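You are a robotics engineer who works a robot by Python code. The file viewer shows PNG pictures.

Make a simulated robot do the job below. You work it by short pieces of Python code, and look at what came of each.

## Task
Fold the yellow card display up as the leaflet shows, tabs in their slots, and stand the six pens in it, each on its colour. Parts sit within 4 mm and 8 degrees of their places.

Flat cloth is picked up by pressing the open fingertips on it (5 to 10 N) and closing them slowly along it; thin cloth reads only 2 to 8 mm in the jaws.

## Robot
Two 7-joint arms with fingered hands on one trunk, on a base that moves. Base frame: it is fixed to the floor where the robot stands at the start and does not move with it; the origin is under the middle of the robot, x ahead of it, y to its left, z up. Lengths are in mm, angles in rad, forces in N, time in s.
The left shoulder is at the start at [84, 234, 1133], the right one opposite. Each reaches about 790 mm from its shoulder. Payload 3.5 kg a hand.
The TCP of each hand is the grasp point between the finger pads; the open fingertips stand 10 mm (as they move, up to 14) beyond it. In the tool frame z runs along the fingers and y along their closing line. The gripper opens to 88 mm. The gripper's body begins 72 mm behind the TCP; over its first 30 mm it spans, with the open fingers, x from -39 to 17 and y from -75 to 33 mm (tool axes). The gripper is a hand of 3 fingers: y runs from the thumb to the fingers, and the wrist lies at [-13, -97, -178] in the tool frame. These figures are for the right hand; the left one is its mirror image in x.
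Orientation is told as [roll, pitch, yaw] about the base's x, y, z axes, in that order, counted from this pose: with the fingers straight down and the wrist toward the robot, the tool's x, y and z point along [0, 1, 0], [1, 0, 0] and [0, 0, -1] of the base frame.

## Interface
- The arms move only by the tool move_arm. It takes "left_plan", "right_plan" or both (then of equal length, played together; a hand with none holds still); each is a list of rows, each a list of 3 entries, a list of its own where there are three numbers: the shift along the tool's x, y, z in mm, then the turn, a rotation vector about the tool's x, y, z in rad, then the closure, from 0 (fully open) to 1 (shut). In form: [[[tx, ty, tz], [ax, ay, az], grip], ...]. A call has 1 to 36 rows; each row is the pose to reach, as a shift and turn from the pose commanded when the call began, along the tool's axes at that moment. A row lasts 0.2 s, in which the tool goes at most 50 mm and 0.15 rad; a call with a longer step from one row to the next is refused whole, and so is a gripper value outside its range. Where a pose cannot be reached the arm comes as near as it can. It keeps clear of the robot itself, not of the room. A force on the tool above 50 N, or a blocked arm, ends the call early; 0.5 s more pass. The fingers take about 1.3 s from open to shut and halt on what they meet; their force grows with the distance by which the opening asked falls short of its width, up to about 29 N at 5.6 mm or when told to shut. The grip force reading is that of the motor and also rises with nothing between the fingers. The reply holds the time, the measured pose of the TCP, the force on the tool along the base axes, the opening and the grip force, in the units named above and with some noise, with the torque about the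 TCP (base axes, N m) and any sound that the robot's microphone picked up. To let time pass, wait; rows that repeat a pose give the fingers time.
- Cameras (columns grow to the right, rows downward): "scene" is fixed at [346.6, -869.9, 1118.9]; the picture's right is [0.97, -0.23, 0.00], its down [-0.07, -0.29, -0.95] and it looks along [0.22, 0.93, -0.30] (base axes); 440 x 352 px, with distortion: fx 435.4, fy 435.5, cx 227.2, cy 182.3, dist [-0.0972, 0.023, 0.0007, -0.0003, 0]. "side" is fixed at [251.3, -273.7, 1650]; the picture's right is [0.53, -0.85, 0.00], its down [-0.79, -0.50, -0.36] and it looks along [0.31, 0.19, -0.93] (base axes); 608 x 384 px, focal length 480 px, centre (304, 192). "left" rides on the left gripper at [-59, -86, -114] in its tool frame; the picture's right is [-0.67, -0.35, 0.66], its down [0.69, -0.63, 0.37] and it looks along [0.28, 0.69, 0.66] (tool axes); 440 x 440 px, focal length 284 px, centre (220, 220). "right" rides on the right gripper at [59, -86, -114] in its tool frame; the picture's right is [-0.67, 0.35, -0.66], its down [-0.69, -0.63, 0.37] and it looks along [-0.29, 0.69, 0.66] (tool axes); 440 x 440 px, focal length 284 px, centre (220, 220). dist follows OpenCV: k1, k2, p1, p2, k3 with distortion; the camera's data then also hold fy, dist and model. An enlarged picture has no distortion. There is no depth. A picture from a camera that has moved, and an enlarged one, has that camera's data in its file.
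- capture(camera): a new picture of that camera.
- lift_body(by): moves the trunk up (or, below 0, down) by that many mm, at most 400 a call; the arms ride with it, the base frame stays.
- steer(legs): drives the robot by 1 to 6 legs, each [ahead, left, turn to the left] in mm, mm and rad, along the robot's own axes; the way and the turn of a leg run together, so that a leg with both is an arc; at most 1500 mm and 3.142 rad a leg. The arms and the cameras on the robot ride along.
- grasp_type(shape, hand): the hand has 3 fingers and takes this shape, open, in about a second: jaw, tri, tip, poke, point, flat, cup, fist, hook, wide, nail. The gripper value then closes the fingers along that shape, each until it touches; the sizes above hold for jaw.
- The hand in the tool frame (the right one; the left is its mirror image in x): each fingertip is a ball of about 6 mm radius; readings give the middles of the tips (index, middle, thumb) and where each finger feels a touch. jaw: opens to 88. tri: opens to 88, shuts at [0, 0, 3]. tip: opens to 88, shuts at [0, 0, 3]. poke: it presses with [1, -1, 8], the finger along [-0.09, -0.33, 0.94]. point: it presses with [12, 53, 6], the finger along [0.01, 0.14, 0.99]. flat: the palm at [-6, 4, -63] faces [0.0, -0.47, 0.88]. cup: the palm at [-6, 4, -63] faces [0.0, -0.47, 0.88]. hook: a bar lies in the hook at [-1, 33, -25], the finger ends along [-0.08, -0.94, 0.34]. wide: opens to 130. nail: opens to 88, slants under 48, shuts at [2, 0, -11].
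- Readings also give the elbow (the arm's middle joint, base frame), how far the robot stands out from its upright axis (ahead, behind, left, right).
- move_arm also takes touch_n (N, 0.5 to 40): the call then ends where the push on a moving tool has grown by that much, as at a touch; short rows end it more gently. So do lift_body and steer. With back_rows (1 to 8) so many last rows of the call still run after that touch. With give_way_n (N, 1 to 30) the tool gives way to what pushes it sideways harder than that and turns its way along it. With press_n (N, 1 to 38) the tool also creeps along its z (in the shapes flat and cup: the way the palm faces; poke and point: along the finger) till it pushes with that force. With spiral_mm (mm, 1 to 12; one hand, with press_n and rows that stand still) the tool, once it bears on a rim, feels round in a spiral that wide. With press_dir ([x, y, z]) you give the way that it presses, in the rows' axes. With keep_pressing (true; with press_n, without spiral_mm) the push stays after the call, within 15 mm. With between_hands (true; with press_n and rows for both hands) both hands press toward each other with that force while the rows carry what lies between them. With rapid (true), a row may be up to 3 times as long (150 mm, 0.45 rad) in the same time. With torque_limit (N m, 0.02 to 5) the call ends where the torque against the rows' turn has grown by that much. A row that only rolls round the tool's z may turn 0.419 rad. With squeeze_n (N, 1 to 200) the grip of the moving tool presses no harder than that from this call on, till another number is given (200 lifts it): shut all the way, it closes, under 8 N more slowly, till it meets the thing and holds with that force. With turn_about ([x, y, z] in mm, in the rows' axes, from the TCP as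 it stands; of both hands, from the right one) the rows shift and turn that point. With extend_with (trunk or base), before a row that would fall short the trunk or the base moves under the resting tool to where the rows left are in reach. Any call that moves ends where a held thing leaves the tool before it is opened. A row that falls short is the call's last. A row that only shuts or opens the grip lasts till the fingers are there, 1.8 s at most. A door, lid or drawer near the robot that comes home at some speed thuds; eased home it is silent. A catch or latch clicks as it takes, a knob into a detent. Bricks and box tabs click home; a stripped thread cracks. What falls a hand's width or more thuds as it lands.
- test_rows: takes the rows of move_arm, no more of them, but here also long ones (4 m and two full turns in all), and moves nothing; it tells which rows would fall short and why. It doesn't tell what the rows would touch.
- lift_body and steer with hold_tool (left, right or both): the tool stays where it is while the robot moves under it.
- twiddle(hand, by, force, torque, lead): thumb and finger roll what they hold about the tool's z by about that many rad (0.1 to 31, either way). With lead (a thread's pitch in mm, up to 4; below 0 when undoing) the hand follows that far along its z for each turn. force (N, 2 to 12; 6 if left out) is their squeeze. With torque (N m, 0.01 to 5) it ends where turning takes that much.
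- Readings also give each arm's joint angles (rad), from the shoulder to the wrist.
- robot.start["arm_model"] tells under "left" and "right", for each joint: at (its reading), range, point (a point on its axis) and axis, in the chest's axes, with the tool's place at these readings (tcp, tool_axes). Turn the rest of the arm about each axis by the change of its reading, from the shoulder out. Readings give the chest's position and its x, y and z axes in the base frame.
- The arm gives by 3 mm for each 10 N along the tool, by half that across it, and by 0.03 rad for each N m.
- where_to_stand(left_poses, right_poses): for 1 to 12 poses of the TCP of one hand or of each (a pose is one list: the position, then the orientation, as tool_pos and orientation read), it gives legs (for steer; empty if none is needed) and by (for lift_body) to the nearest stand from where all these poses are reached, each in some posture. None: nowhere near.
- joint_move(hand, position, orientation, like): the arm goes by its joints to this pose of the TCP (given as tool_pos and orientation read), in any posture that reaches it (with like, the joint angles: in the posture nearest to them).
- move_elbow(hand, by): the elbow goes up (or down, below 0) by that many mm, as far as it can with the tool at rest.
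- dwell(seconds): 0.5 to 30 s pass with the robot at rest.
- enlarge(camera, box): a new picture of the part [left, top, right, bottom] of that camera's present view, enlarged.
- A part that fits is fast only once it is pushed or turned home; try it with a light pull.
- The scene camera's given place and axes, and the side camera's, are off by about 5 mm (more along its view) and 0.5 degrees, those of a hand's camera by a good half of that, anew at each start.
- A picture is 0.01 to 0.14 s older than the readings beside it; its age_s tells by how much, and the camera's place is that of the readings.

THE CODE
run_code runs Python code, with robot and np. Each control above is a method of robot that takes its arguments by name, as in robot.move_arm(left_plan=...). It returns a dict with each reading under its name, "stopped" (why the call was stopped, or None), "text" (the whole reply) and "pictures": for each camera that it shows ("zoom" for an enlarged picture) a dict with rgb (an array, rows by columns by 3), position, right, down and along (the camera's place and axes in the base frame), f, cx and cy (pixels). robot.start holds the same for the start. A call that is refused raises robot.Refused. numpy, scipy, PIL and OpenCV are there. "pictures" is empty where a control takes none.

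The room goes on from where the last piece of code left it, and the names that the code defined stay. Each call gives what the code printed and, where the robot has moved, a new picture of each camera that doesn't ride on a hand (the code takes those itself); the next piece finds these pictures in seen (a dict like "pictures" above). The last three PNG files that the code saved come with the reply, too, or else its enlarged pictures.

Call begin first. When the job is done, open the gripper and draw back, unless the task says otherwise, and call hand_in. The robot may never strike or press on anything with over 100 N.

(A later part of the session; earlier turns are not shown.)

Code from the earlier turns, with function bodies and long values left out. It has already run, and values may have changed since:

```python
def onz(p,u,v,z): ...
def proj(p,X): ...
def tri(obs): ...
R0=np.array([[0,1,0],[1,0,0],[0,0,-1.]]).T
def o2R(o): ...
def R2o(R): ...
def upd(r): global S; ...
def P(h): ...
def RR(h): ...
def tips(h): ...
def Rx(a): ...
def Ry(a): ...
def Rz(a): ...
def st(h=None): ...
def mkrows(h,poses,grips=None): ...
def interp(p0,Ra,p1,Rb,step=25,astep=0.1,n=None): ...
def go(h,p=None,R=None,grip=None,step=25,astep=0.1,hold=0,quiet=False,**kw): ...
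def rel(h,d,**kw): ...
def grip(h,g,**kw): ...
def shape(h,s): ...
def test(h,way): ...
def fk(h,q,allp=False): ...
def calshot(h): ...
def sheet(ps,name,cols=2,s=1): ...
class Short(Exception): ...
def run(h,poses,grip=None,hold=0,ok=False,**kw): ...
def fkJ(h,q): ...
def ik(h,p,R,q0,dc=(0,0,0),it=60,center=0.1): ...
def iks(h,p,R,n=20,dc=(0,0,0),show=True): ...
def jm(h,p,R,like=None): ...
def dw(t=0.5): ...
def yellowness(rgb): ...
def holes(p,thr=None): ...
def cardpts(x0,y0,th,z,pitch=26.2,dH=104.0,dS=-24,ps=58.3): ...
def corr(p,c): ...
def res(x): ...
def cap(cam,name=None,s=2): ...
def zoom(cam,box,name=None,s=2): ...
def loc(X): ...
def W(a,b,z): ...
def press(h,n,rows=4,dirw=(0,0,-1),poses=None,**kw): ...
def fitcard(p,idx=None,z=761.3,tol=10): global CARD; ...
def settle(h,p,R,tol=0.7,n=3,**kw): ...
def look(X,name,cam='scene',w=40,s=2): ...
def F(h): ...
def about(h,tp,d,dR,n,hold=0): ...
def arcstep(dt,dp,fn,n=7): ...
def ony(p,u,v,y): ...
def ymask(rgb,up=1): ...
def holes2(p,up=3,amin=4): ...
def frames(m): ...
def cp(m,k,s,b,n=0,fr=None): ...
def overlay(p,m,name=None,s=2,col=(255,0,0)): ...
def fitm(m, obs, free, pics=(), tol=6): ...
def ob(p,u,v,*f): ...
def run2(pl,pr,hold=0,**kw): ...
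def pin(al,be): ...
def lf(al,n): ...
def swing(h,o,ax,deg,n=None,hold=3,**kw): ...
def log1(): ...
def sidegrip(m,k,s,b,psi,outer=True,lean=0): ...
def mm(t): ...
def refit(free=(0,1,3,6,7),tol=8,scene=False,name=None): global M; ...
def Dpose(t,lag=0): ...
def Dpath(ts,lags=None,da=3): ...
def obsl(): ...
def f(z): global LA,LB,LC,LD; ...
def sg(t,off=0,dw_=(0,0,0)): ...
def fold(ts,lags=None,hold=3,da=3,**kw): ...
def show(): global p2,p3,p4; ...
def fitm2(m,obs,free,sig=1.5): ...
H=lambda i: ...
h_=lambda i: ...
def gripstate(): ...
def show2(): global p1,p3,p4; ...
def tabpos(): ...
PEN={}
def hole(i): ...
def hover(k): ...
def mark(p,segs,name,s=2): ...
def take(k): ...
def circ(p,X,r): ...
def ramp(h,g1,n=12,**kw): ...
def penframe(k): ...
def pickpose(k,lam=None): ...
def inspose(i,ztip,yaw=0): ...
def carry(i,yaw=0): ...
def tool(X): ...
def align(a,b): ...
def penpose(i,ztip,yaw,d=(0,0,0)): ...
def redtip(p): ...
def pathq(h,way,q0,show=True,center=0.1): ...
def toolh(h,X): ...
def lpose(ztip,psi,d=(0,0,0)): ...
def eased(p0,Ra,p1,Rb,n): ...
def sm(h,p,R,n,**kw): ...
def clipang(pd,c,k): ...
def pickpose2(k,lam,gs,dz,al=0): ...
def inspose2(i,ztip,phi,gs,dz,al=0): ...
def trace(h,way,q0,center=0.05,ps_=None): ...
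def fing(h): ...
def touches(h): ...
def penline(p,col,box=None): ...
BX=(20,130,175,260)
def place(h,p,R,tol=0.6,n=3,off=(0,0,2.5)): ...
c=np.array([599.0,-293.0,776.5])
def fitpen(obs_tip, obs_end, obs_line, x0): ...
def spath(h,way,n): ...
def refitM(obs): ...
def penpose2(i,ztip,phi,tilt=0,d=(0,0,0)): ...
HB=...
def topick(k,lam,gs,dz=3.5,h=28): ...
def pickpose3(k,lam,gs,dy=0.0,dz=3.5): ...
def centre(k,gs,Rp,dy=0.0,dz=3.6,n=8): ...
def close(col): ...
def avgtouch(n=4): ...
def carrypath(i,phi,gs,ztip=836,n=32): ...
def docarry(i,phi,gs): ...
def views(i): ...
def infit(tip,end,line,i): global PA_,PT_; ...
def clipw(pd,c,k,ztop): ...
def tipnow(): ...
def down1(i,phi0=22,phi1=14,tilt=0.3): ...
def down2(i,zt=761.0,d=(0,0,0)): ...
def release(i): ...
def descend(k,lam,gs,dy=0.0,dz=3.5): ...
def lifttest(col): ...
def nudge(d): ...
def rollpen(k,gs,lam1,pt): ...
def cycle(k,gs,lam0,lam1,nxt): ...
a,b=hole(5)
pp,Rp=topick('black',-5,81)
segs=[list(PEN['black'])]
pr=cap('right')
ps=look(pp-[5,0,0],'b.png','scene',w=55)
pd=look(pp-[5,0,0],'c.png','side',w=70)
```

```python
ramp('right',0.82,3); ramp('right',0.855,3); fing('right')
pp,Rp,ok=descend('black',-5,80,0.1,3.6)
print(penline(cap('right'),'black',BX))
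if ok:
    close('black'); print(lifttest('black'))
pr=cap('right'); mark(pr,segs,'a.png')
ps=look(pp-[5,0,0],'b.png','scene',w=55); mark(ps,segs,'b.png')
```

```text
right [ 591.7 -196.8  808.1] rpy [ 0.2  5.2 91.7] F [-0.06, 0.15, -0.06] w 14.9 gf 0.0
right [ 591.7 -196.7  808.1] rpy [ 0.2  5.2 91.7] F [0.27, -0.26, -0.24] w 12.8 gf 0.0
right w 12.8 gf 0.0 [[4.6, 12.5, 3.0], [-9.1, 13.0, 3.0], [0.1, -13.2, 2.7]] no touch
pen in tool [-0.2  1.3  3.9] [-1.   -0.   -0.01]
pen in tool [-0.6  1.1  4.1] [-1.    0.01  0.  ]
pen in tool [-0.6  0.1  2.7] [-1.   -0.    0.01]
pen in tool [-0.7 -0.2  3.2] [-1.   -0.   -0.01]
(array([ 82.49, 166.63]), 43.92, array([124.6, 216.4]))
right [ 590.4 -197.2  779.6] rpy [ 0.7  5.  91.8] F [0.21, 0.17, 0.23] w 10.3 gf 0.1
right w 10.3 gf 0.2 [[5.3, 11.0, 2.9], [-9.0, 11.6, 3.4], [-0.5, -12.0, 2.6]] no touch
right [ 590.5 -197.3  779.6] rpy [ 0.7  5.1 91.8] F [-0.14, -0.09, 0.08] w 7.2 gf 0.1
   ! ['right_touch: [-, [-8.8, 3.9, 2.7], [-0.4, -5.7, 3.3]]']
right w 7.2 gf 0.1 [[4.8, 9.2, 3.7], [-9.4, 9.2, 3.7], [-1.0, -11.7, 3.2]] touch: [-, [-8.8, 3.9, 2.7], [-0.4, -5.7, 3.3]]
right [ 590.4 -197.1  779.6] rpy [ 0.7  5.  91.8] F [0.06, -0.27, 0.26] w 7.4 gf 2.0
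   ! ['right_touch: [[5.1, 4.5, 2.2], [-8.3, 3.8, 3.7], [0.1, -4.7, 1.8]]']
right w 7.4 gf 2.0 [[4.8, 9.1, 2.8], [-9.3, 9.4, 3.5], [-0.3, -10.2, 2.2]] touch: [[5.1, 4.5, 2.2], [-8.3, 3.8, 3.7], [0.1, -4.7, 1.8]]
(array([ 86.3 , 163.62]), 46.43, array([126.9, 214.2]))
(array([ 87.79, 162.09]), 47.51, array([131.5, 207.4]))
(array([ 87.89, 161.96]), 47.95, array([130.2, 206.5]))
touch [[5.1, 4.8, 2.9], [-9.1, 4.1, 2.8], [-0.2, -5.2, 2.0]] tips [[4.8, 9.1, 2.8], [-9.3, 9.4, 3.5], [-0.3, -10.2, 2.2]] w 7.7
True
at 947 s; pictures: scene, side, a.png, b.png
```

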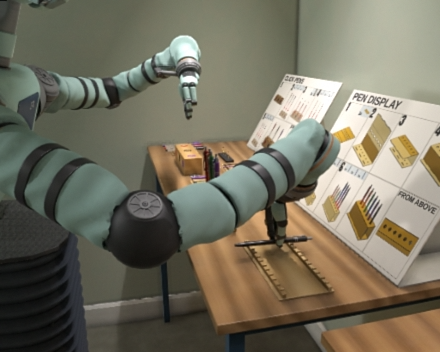

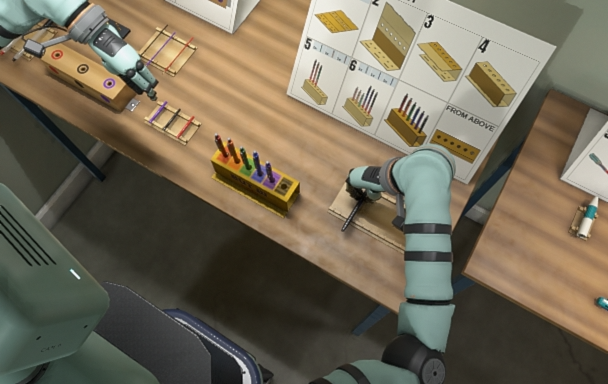

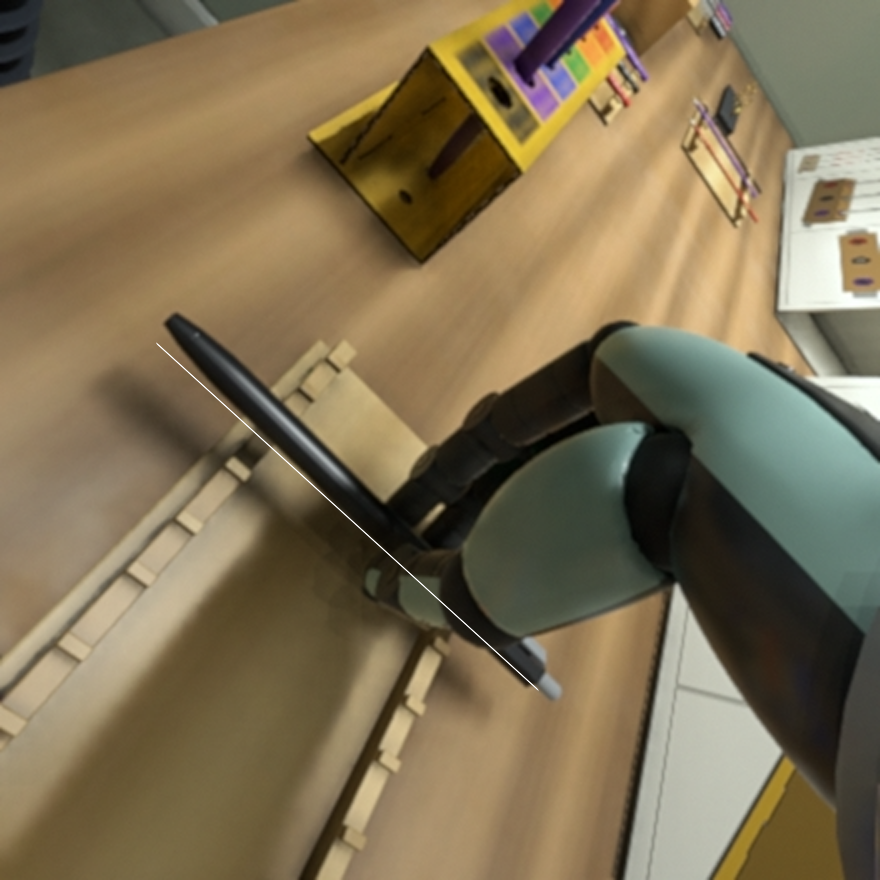

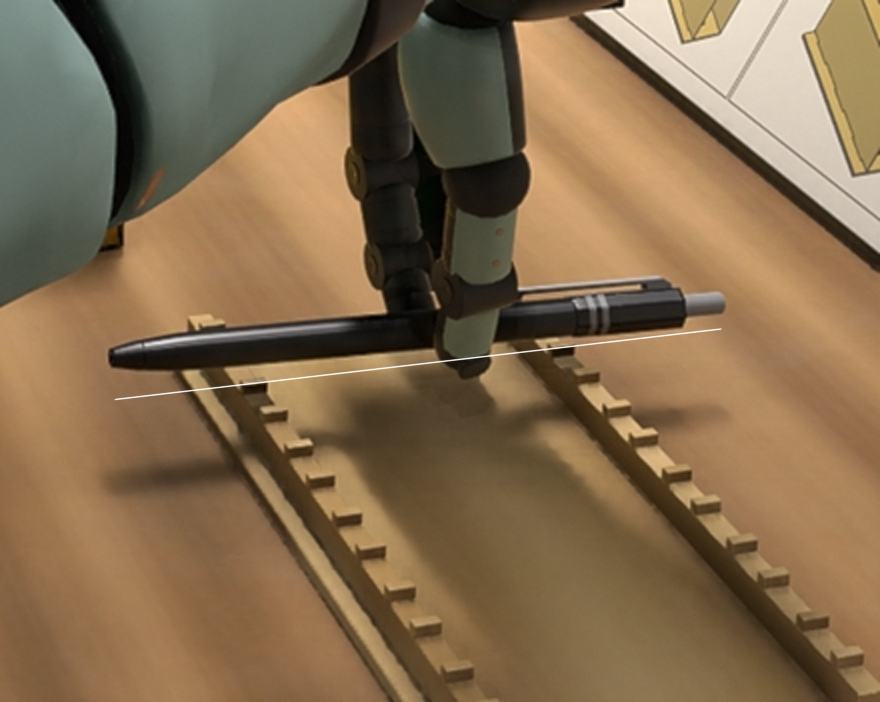

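```python
docarry(6,22,80)
pr,ps,pd=views(6)
```

```text
min tip z over display 836.0
right [514.9 -64.4 915.7] rpy [-90.   -0.1 114.2] F [-0.4, -0.2, -0.1] w 7.7 gf 2.9
   ! ['right_touch: [[4.5, 4.8, 3.3], [-9.1, 4.2, 3.0], [-0.1, -5.5, 3.7]]']
[0.471, 0.269, -0.038, 2.278, 1.503, -1.161, -1.763] [187.0, -305.3, 738.7]
at 954 s; pictures: scene, side, a.png, b.png, c.png
```

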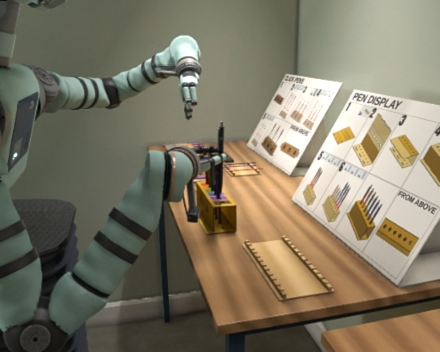

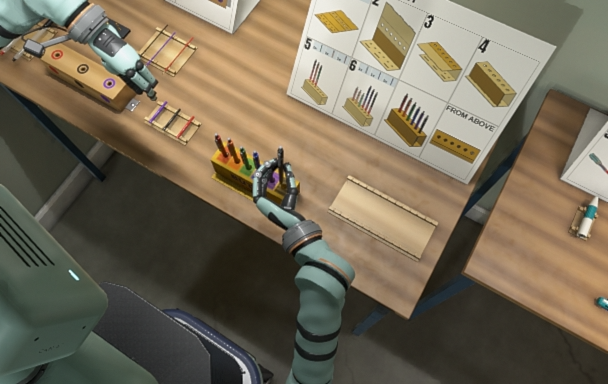

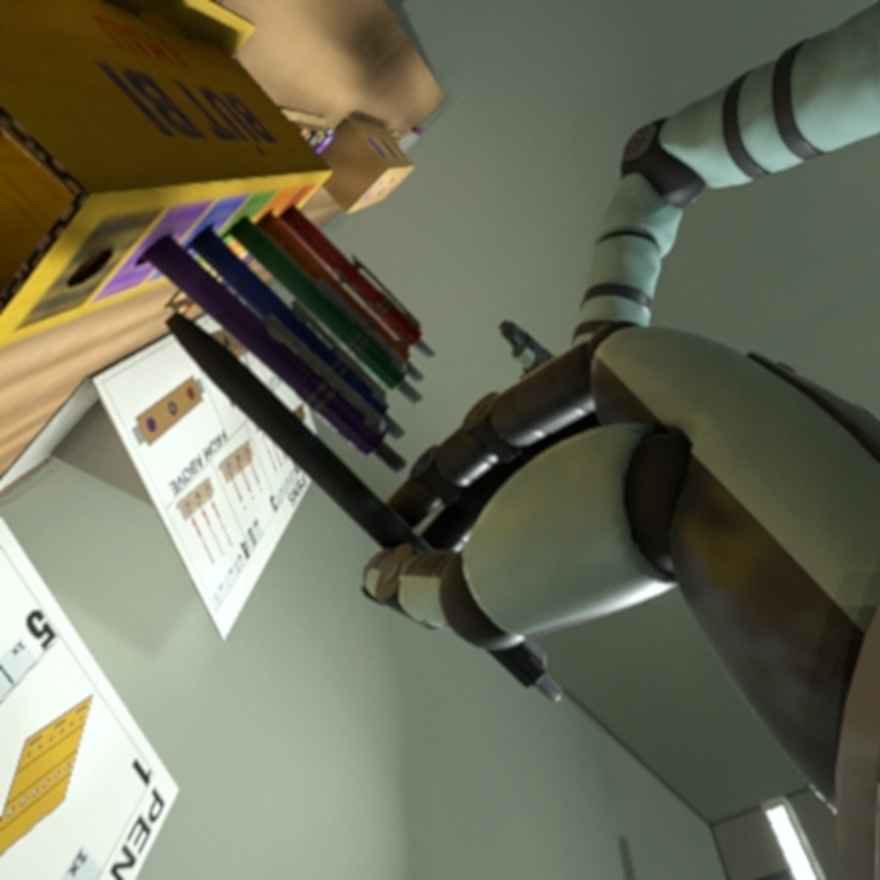

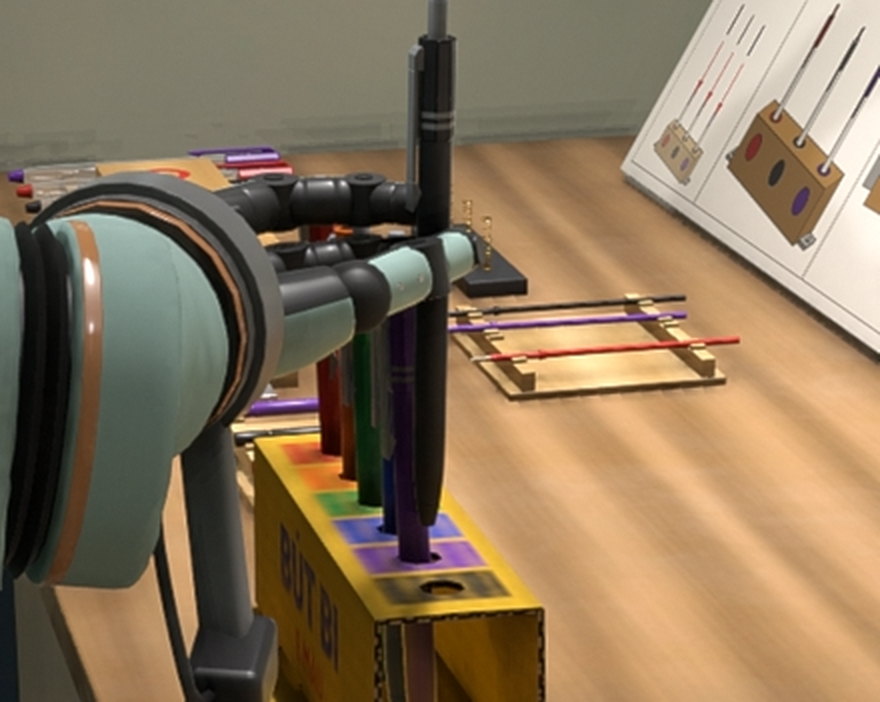

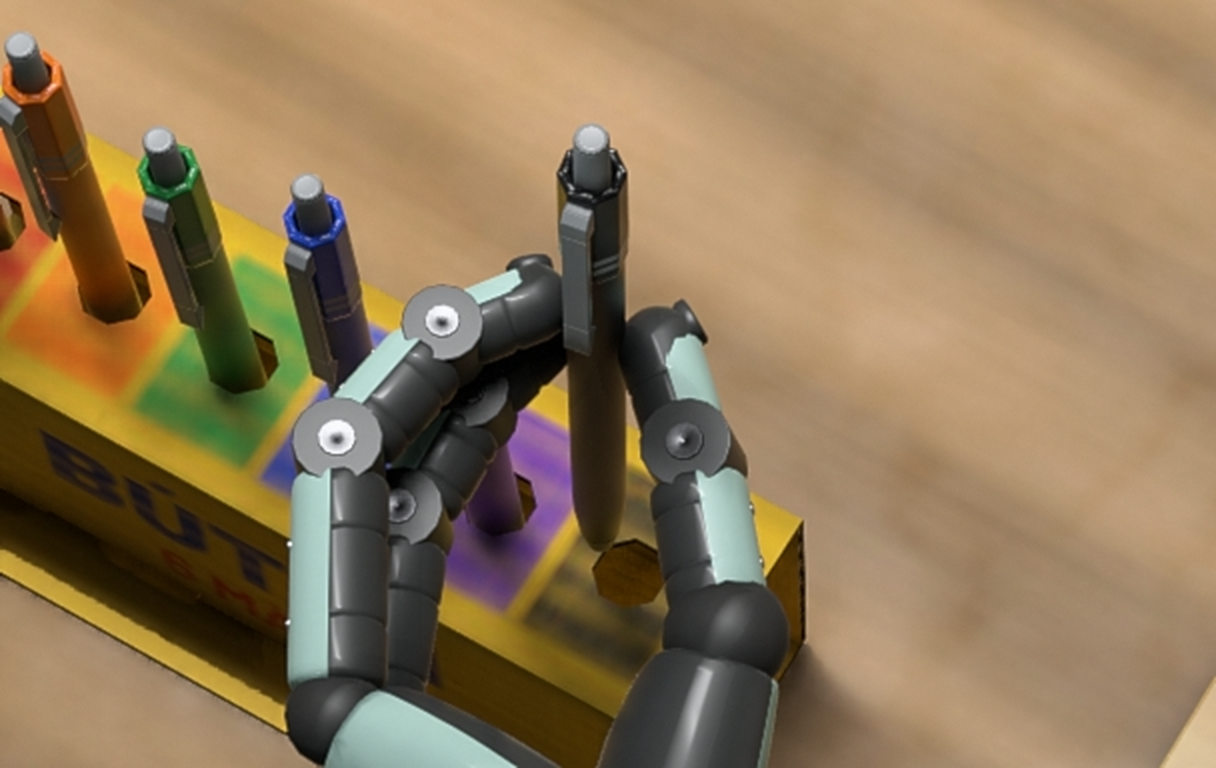

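```python
T,E=infit([(pr,172,319),(ps,427,524),(pd,600,541)],[(pr,556,694),(pd,591,139)],[(pd,597,400),(ps,437,10),(pr,340,492)],6)
print('clip',clipw(pd,(592,175),(577,217),E[2]))
a,b=hole(6)
print(onz(ps,442/2,587/2,818.3),onz(pd,630/2,572/2,818.3),a)
for zt,ph in ((778,20),(761,14)):
    p,R=penpose2(6,zt,ph,0.3); print([(p+R@x).round(1) for x in HB])
p,R=penpose2(6,824,22,0.3)
sm('right',p,R,6,hold=2); st('right'); print(tipnow())
ps2=look(a+[0,0,8],'b.png','scene',w=22)
pd=look(a+[0,0,50],'c.png','side',w=45)
```

```text
T [514.9 -61.8 836.4] yaw -50.2 pitch 88.2 maxres 1.96
tip tool [79.33  2.18  1.1 ] axis [-1.   -0.03  0.01] hole [517.8  -64.32 817.15]
clip 190.1
[517.87 -63.63 818.3 ] [518.   -64.16 818.3 ] [517.8  -64.32 817.15]
[array([ 426.2, -203.1,  785.2]), array([ 441.4, -203.9,  782.7]), array([ 448.1, -192. ,  790.8])]
[array([ 412.1, -192.8,  768.3]), array([ 427.1, -195.1,  765.8]), array([ 435.1, -184. ,  773.9])]
right [516.4 -65.3 903.5] rpy [-90.4   1.7 113.7] F [0.34, -0.17, 0.07] w 7.7 gf 2.7
   ! ['right_touch: [[4.9, 4.8, 2.6], [-8.9, 4.2, 3.8], [-0.2, -5.3, 3.2]]']
[517.9 -64.8 824.1]
at 955 s; pictures: scene, side, b.png, c.png
```

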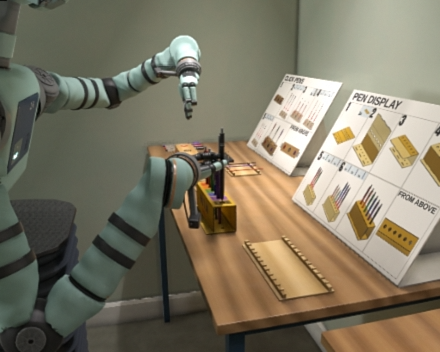

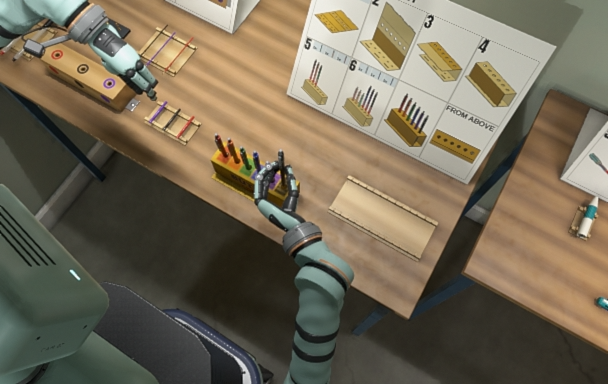

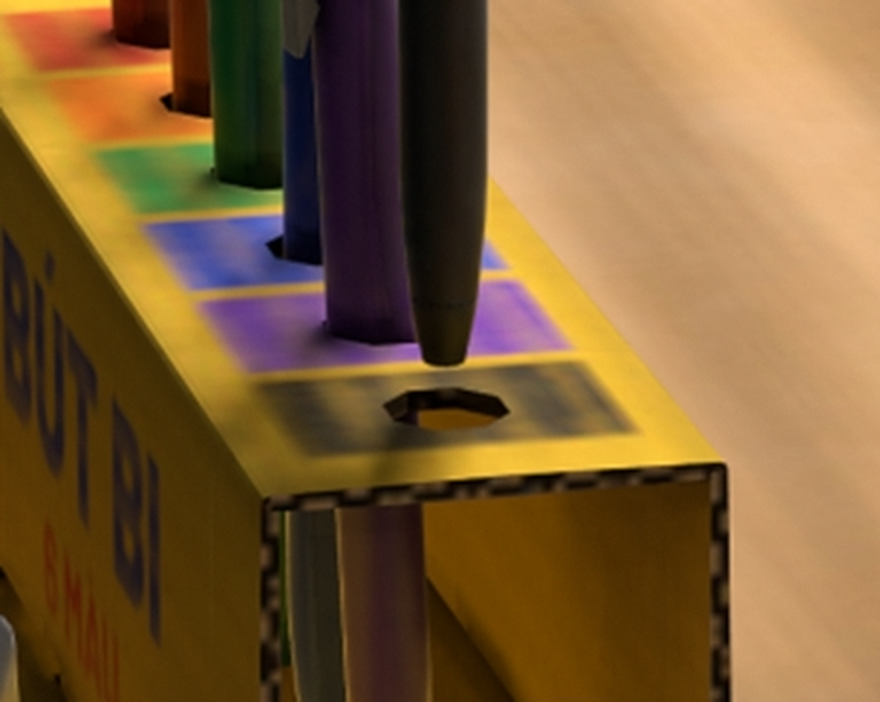

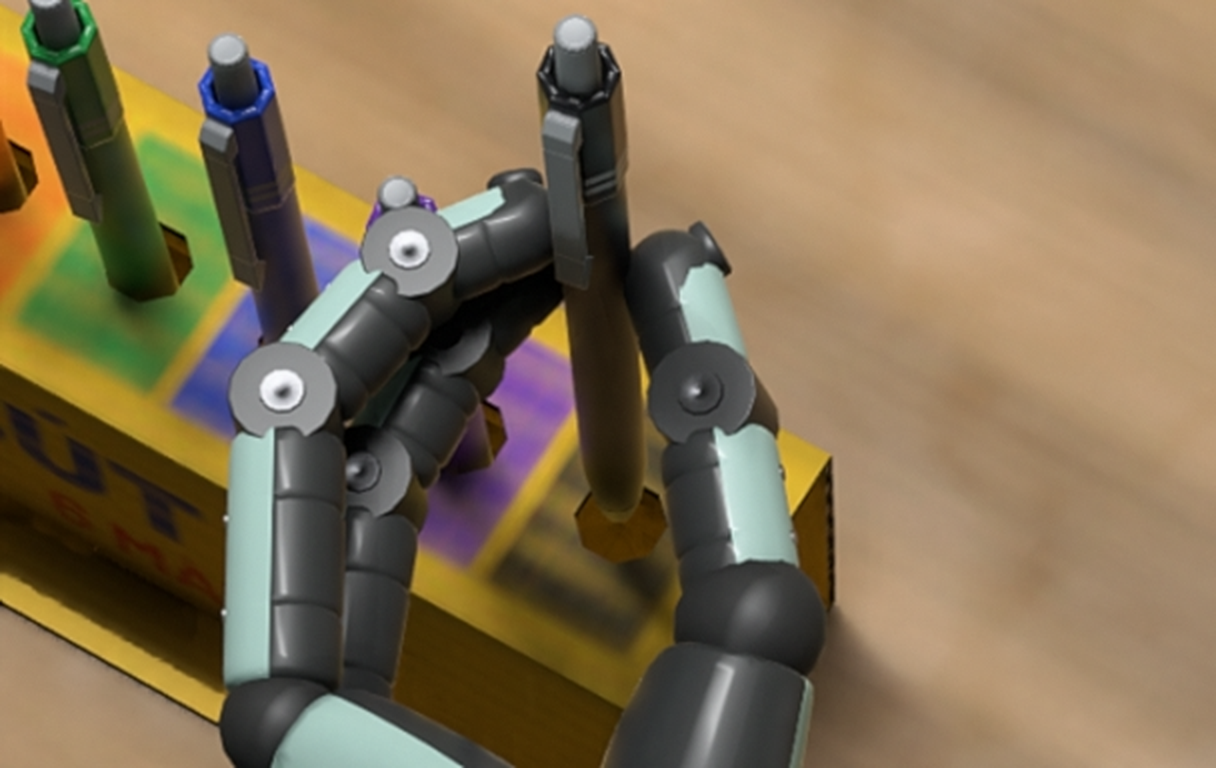

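```python
down1(6,22,14,0.3)
ps2=look(b+[0,0,5],'a.png','scene',w=15)
pd=look(a+[0,0,50],'c.png','side',w=45)
ps=look(a+[-10,0,25],'b.png','scene',w=60)
```

```text
808 [518.4 -64.3 808.3] [0.4 0.2 0.4]
778 [517.8 -64.4 777.3] [0.1 0.2 0.1]
766.5 [516.1 -64.8 768.1] [0.6 0.2 0.8]
right [515.  -65.1 847.4] rpy [-90.    1.5 105.7] F [0.01, -0.52, 0.11] w 7.7 gf 2.7
   ! ['right_touch: [[5.2, 4.4, 3.0], [-9.8, 4.5, 3.2], [-0.5, -5.2, 2.4]]']
[516.1 -64.8 768. ] [518.18 -64.31 761.  ]
at 961 s; pictures: scene, side, a.png, c.png, b.png
```

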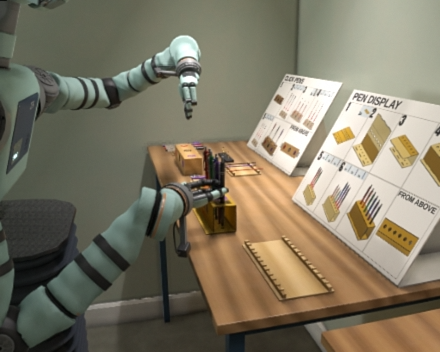

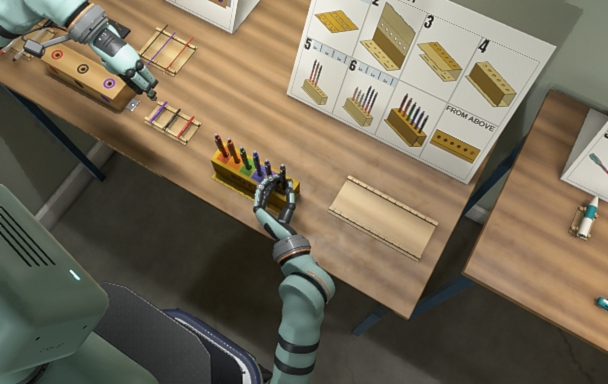

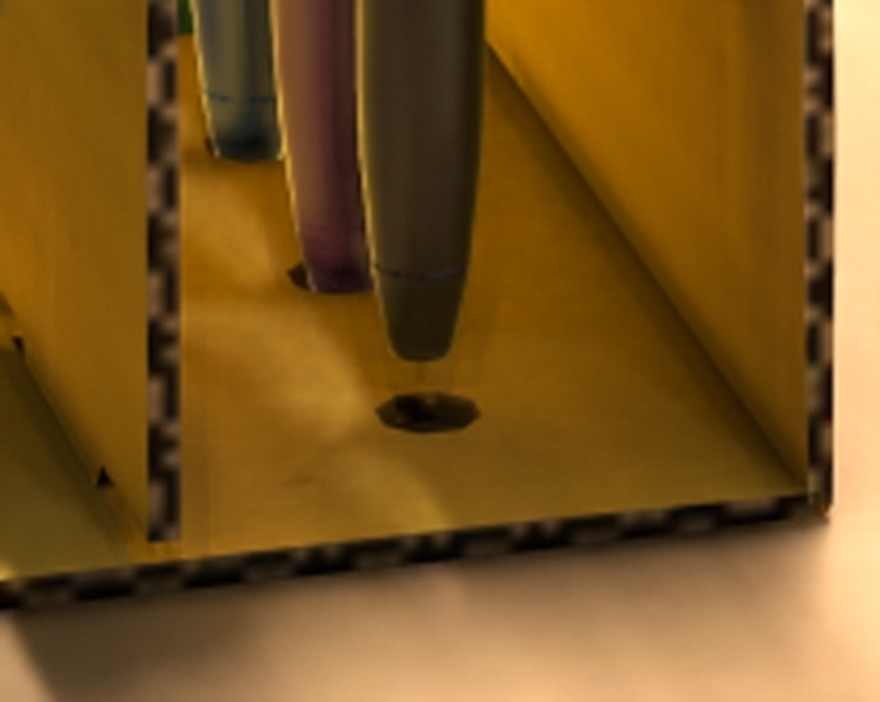

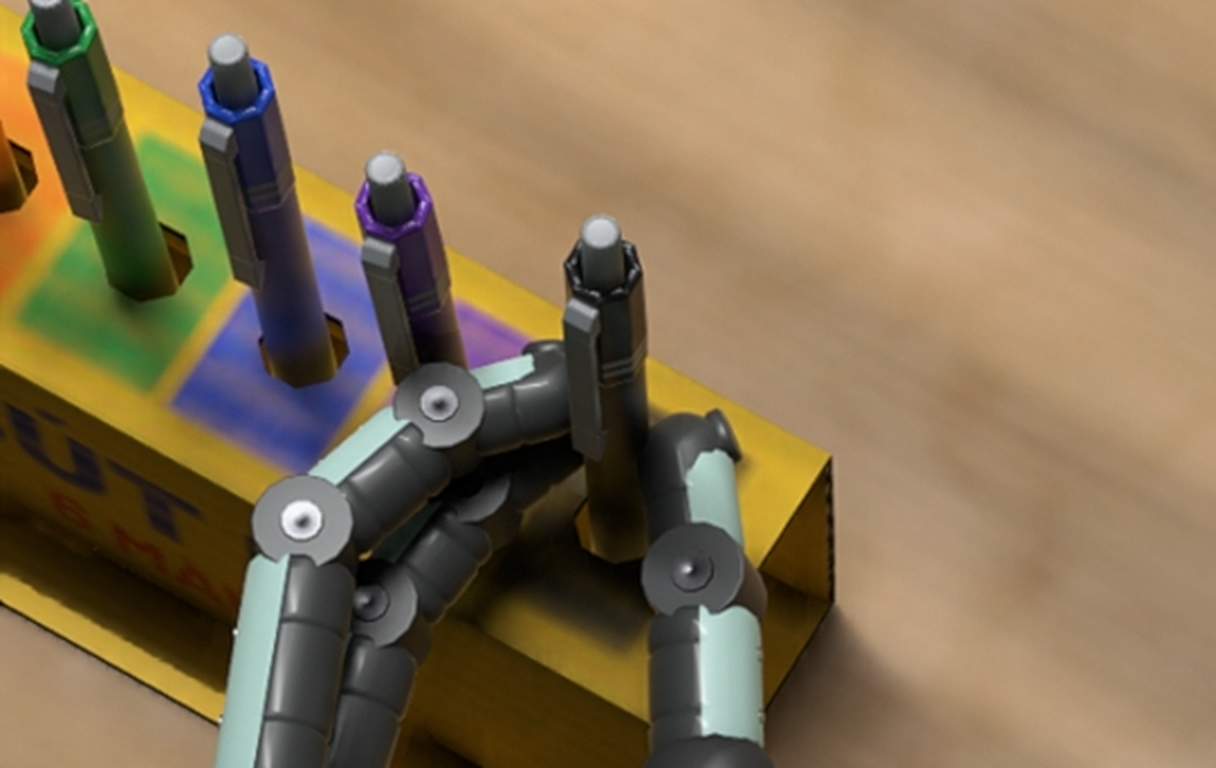

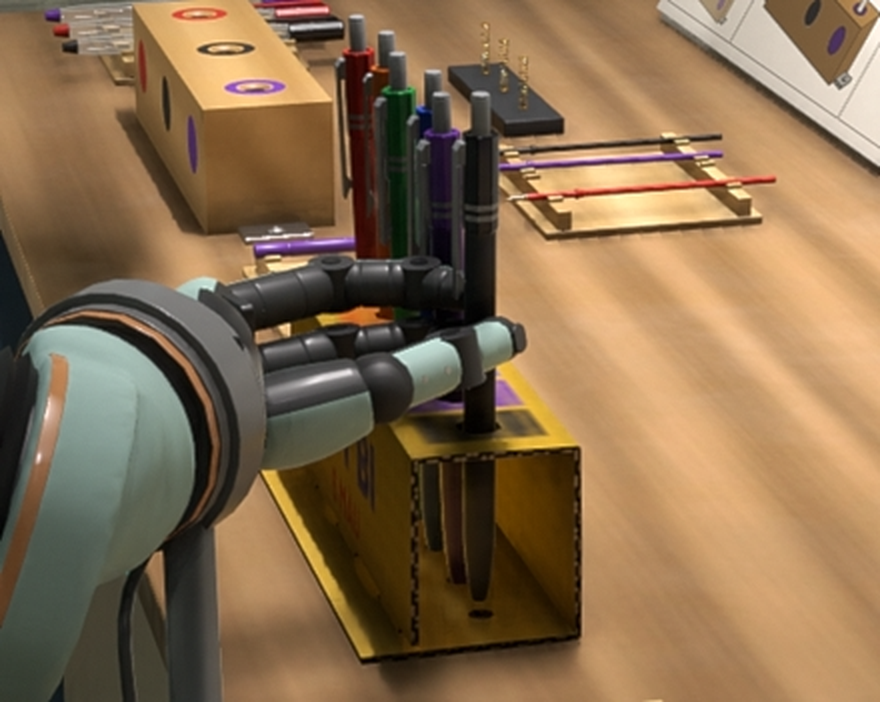

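```python
T,E=fitpen([(ps2,420,353)],[(ps,481,93),(pd,600,233)],[(pd,621,500),(ps,480,420),(ps2,422,50)],np.r_[517,-64,767,-1.5,1.5])
hb=onz(ps2,428/2,412/2,762); print(T,E,hb,b,tipnow())
u=(E-T)/146.4; PT_=toolh('right',T); PA_=RR('right').T@u
d=np.r_[(hb-T)[:2],0]; print('corr',d); assert np.linalg.norm(d)<2.5
down2(6,763.0,d*0.8)
ps2=look(b+[0,0,5],'a.png','scene',w=15)
```

```text
T [517.5 -64.4 767. ] yaw -16.8 pitch 89.5 maxres 0.27
[517.48 -64.39 766.96] [518.75 -64.78 913.36] [518.1 -63.7 762. ] [518.18 -64.31 761.  ] [516.1 -64.8 768. ]
corr [0.63 0.69 0.  ]
right [516.6 -64.3 842.4] rpy [-90.1   1.5 105.7] F [0.13, -0.2, 0.14] w 7.7 gf 2.3
   ! ['right_touch: [[4.9, 4.6, 3.2], [-8.2, 4.3, 2.6], [0.3, -5.3, 2.6]]']
[519.2 -63.5 762. ] [518.18 -64.31 761.  ]
at 963 s; pictures: scene, side, a.png
```

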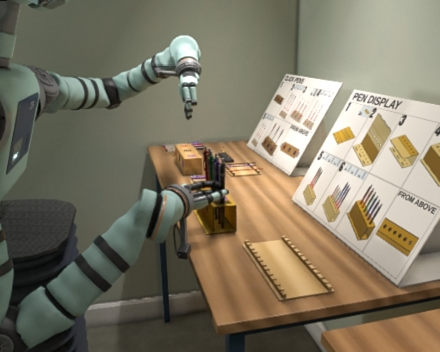

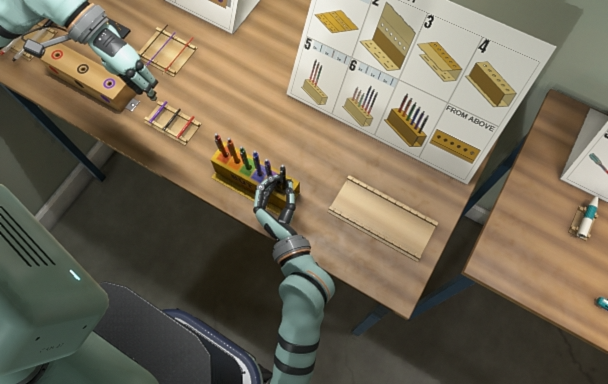

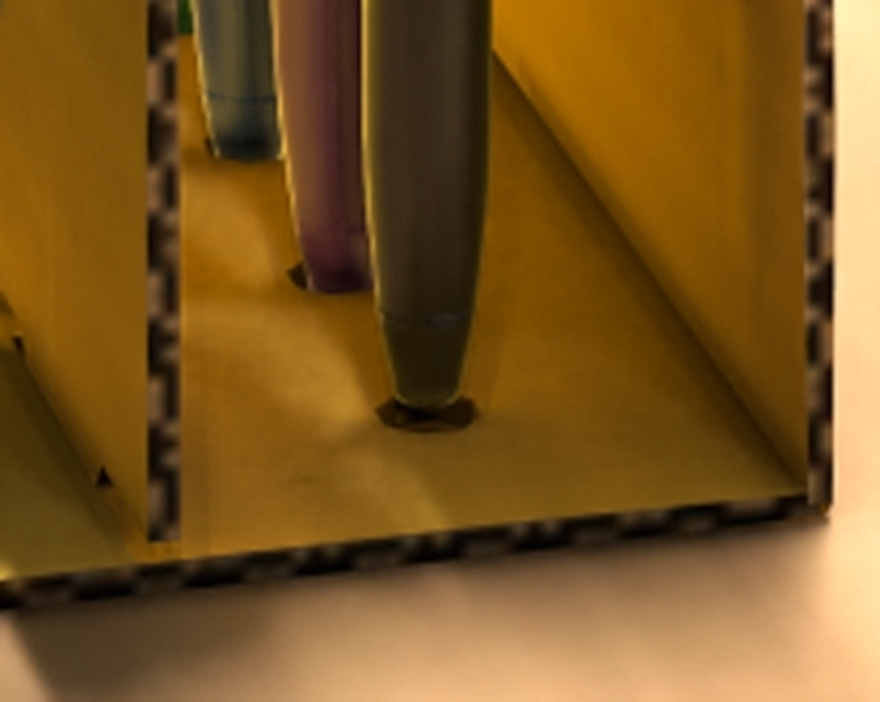

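```python
pd=look(a+[0,0,75],'c.png','side',w=25)
ps=look(a+[0,0,70],'b.png','scene',w=25)
```

```text
at 963 s; pictures: c.png, b.png
```

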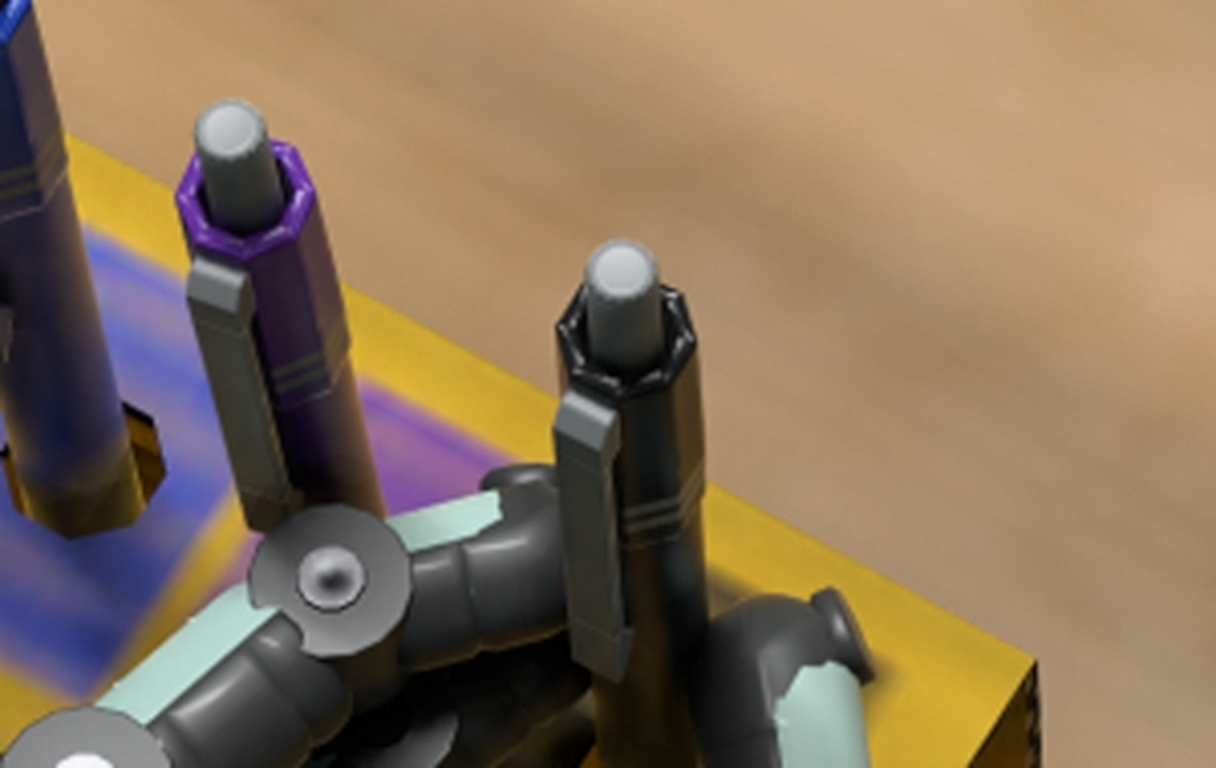

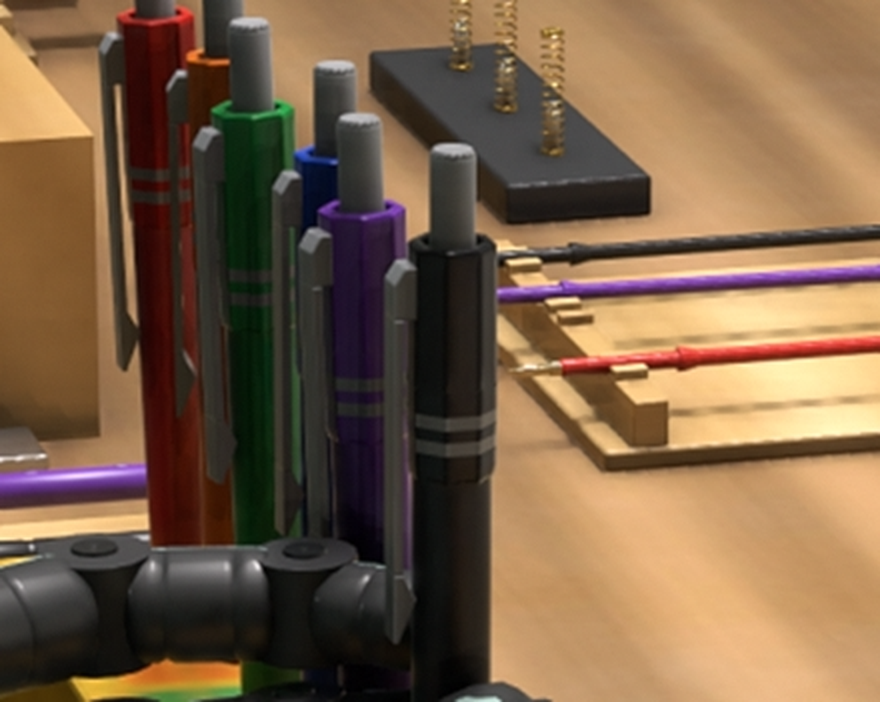

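```python
Ek,_=tri([(pd,623/2,271/2),(ps,452/2,149/2)]); Ep,_=tri([(pd,231/2,131/2),(ps,358/2,119/2)]); print(Ek,Ep)
zt=760+Ek[2]-Ep[2]; print('tip z',zt,onz(ps2,427/2,398/2,zt),hb)
```

```text
[519.08 -64.7  909.8 ] [514.65 -34.55 906.22]
tip z 763.5819972802337 [517.79 -64.85 763.58] [518.1 -63.7 762. ]
at 963 s; pictures: none, as the robot has not moved
```

```python
sm('right',P('right')+[0,0.3,-2.8],RR('right'),5,touch_n=2.0); dw(0.5); st('right'); print(tipnow())
ps2=look(b+[0,0,5],'a.png','scene',w=15)
```

```text
right [517.7 -65.2 839.7] rpy [-90.1   1.5 105.7] F [0.15, 0.27, -0.17] w 7.7 gf 2.6
   ! ['right_touch: [[5.0, 4.2, 2.4], [-8.8, 4.2, 3.7], [-0.3, -4.9, 3.5]]']
[520.3 -64.4 759.3]
at 965 s; pictures: scene, side, a.png
```

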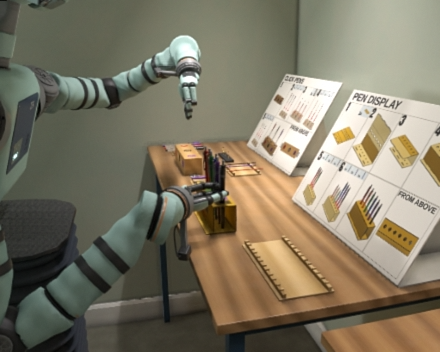

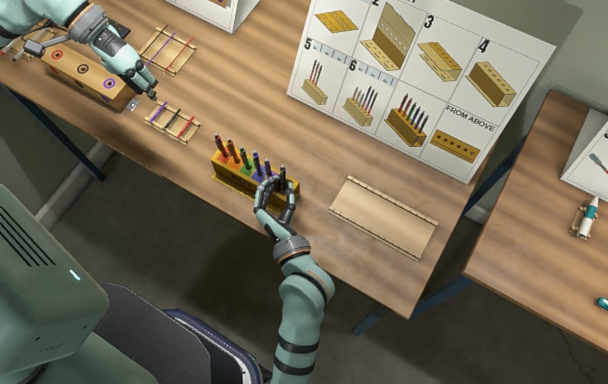

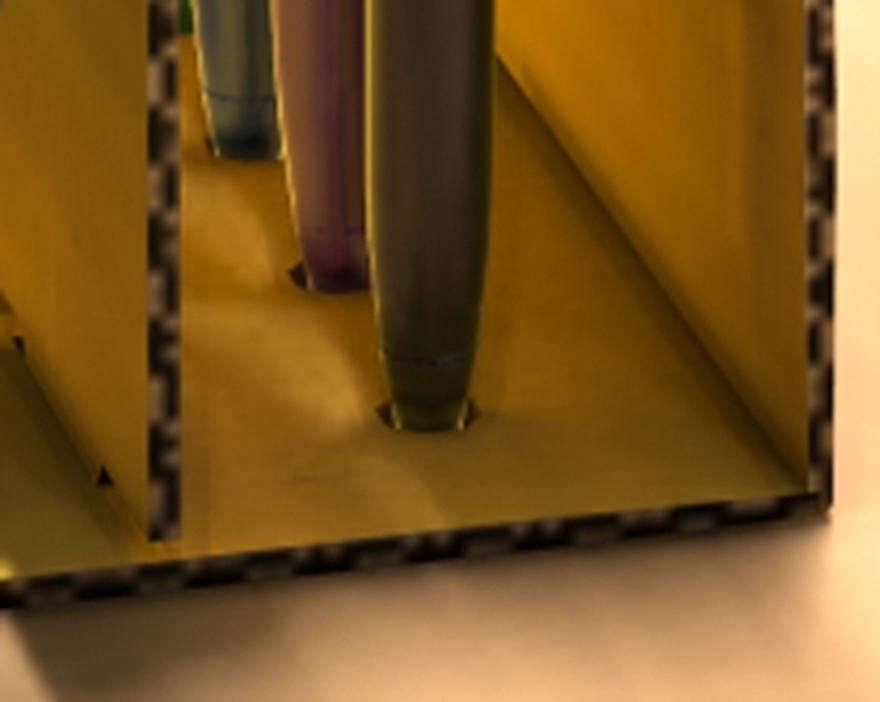

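```python
pd,ps=release(6)
R_=RR('right')
run('right',spath('right',[([478,-120,890],R_),([490,-230,950],Rz(40)@Ry(-45)@R0)],20),hold=1); st('right')
c=(hole(3)[0]+hole(4)[0])/2
pd=look(c+[0,0,60],'c.png','side',w=58)
ps=look(c+[0,0,20],'b.png','scene',w=56)
pl=look(c+[0,0,30],'a.png','left',w=100)
```

```text
right [517.7 -65.2 839.7] rpy [-90.1   1.5 105.7] F [-0.36, -0.13, -0.06] w 12.5 gf 0.0
right w 12.6 gf 0.0 [[4.9, 10.8, 3.0], [-8.9, 12.1, 2.7], [0.7, -11.8, 2.0]] no touch
right [479.8 -74.7 842.8] rpy [-90.1   1.5 105.7] F [-0.1, 0.4, -0.7] w 14.2 gf 0.1
Traceback (most recent call last):
  File "code195", line 4, in <module>
    run('right',spath('right',[([478,-120,890],R_),([490,-230,950],Rz(40)@Ry(-45)@R0)],20),hold=1); st('right')
    ~~~^^^^^^^^^^^^^^^^^^^^^^^^^^^^^^^^^^^^^^^^^^^^^^^^^^^^^^^^^^^^^^^^^^^^^^^^^^^^^^^^^^^^^^^^^^^
  File "code13", line 8, in run
    r=upd(robot.move_arm(**{h+'_plan':mkrows(h,ch)},**kw))
          ~~~~~~~~~~~~~~^^^^^^^^^^^^^^^^^^^^^^^^^^^^^^^^^
Refused: row 14 steps farther than a row can; nothing moved
at 969 s; pictures: scene, side, c.png, b.png
```

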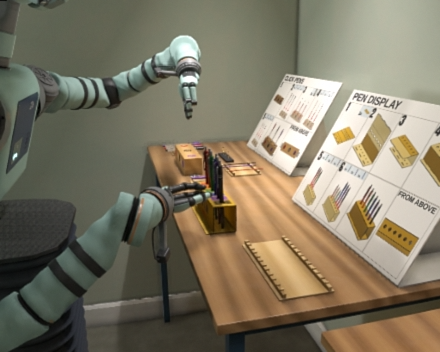

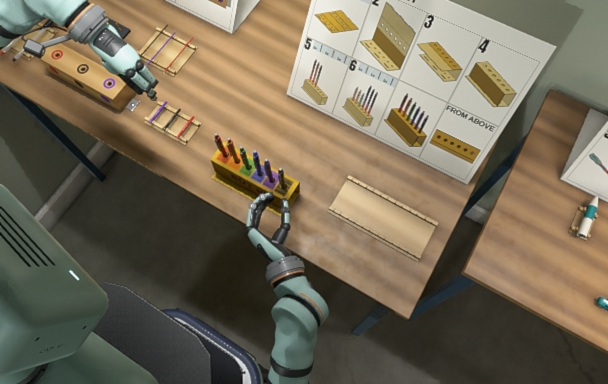

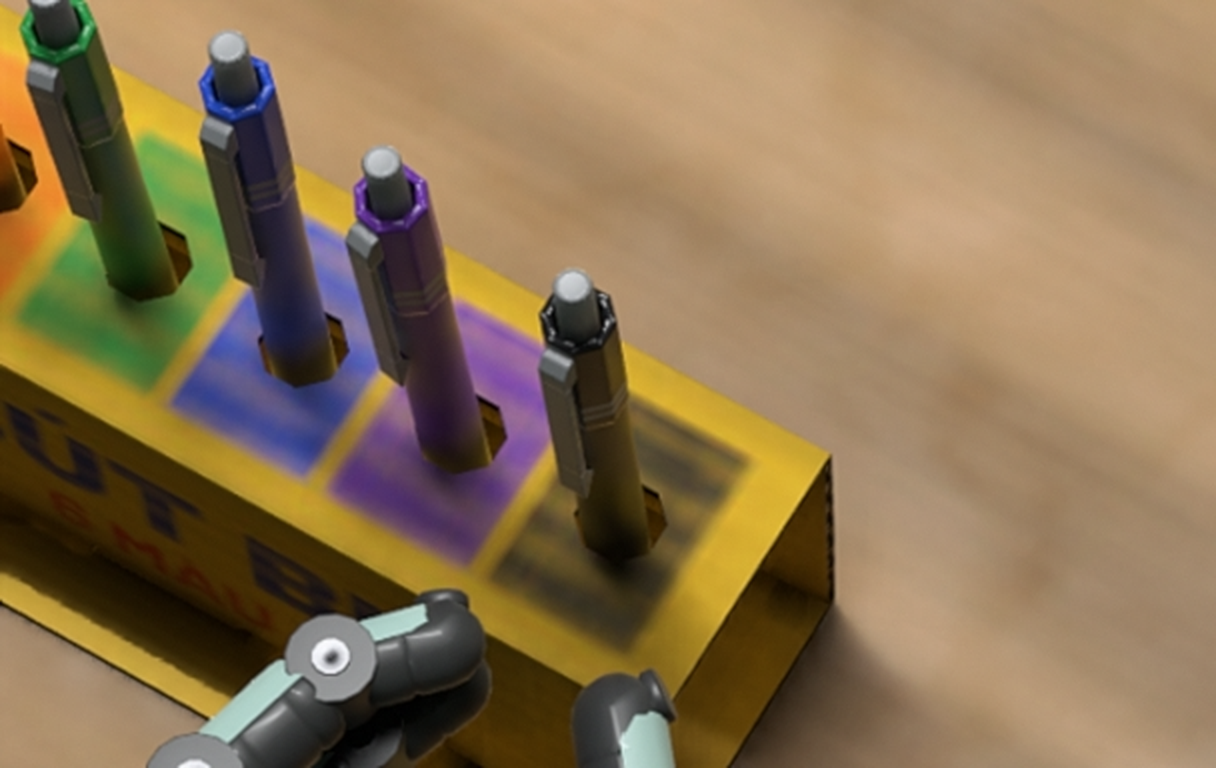

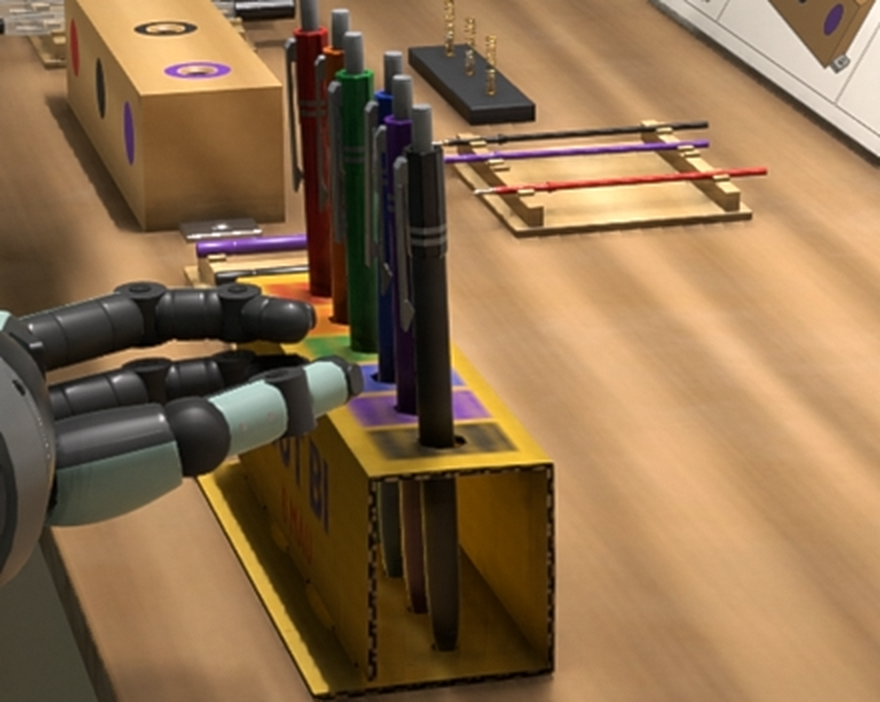

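```python
R_=RR('right')
poses=spath('right',[([478,-120,890],R_),([520,-250,900],Rz(20)@Ry(-50)@Rz(60)@R0)],30)
t=robot.test_rows(right_plan=mkrows('right',poses))['text']; print(t); assert 'every row' in t
run('right',poses,hold=1); st('right')
c=(hole(3)[0]+hole(4)[0])/2
pd=look(c+[0,0,60],'c.png','side',w=54)
ps=look(c+[0,0,70],'b.png','scene',w=25)
pl=look(c+[0,0,30],'a.png','left',w=100)
```

```text
every row is in reach
right fingertips at the last pose, as now bent (base frame): [[519.0, -236.0, 900.0], [529.0, -240.0, 909.0], [522.0, -261.0, 894.0]]
right [ 519.2 -250.8  900.3] rpy [-45.8 -22.6  89.6] F [0.8, -0.2, -0.7] w 14.2 gf 0.0
at 976 s; pictures: scene, side, c.png, b.png, a.png
```

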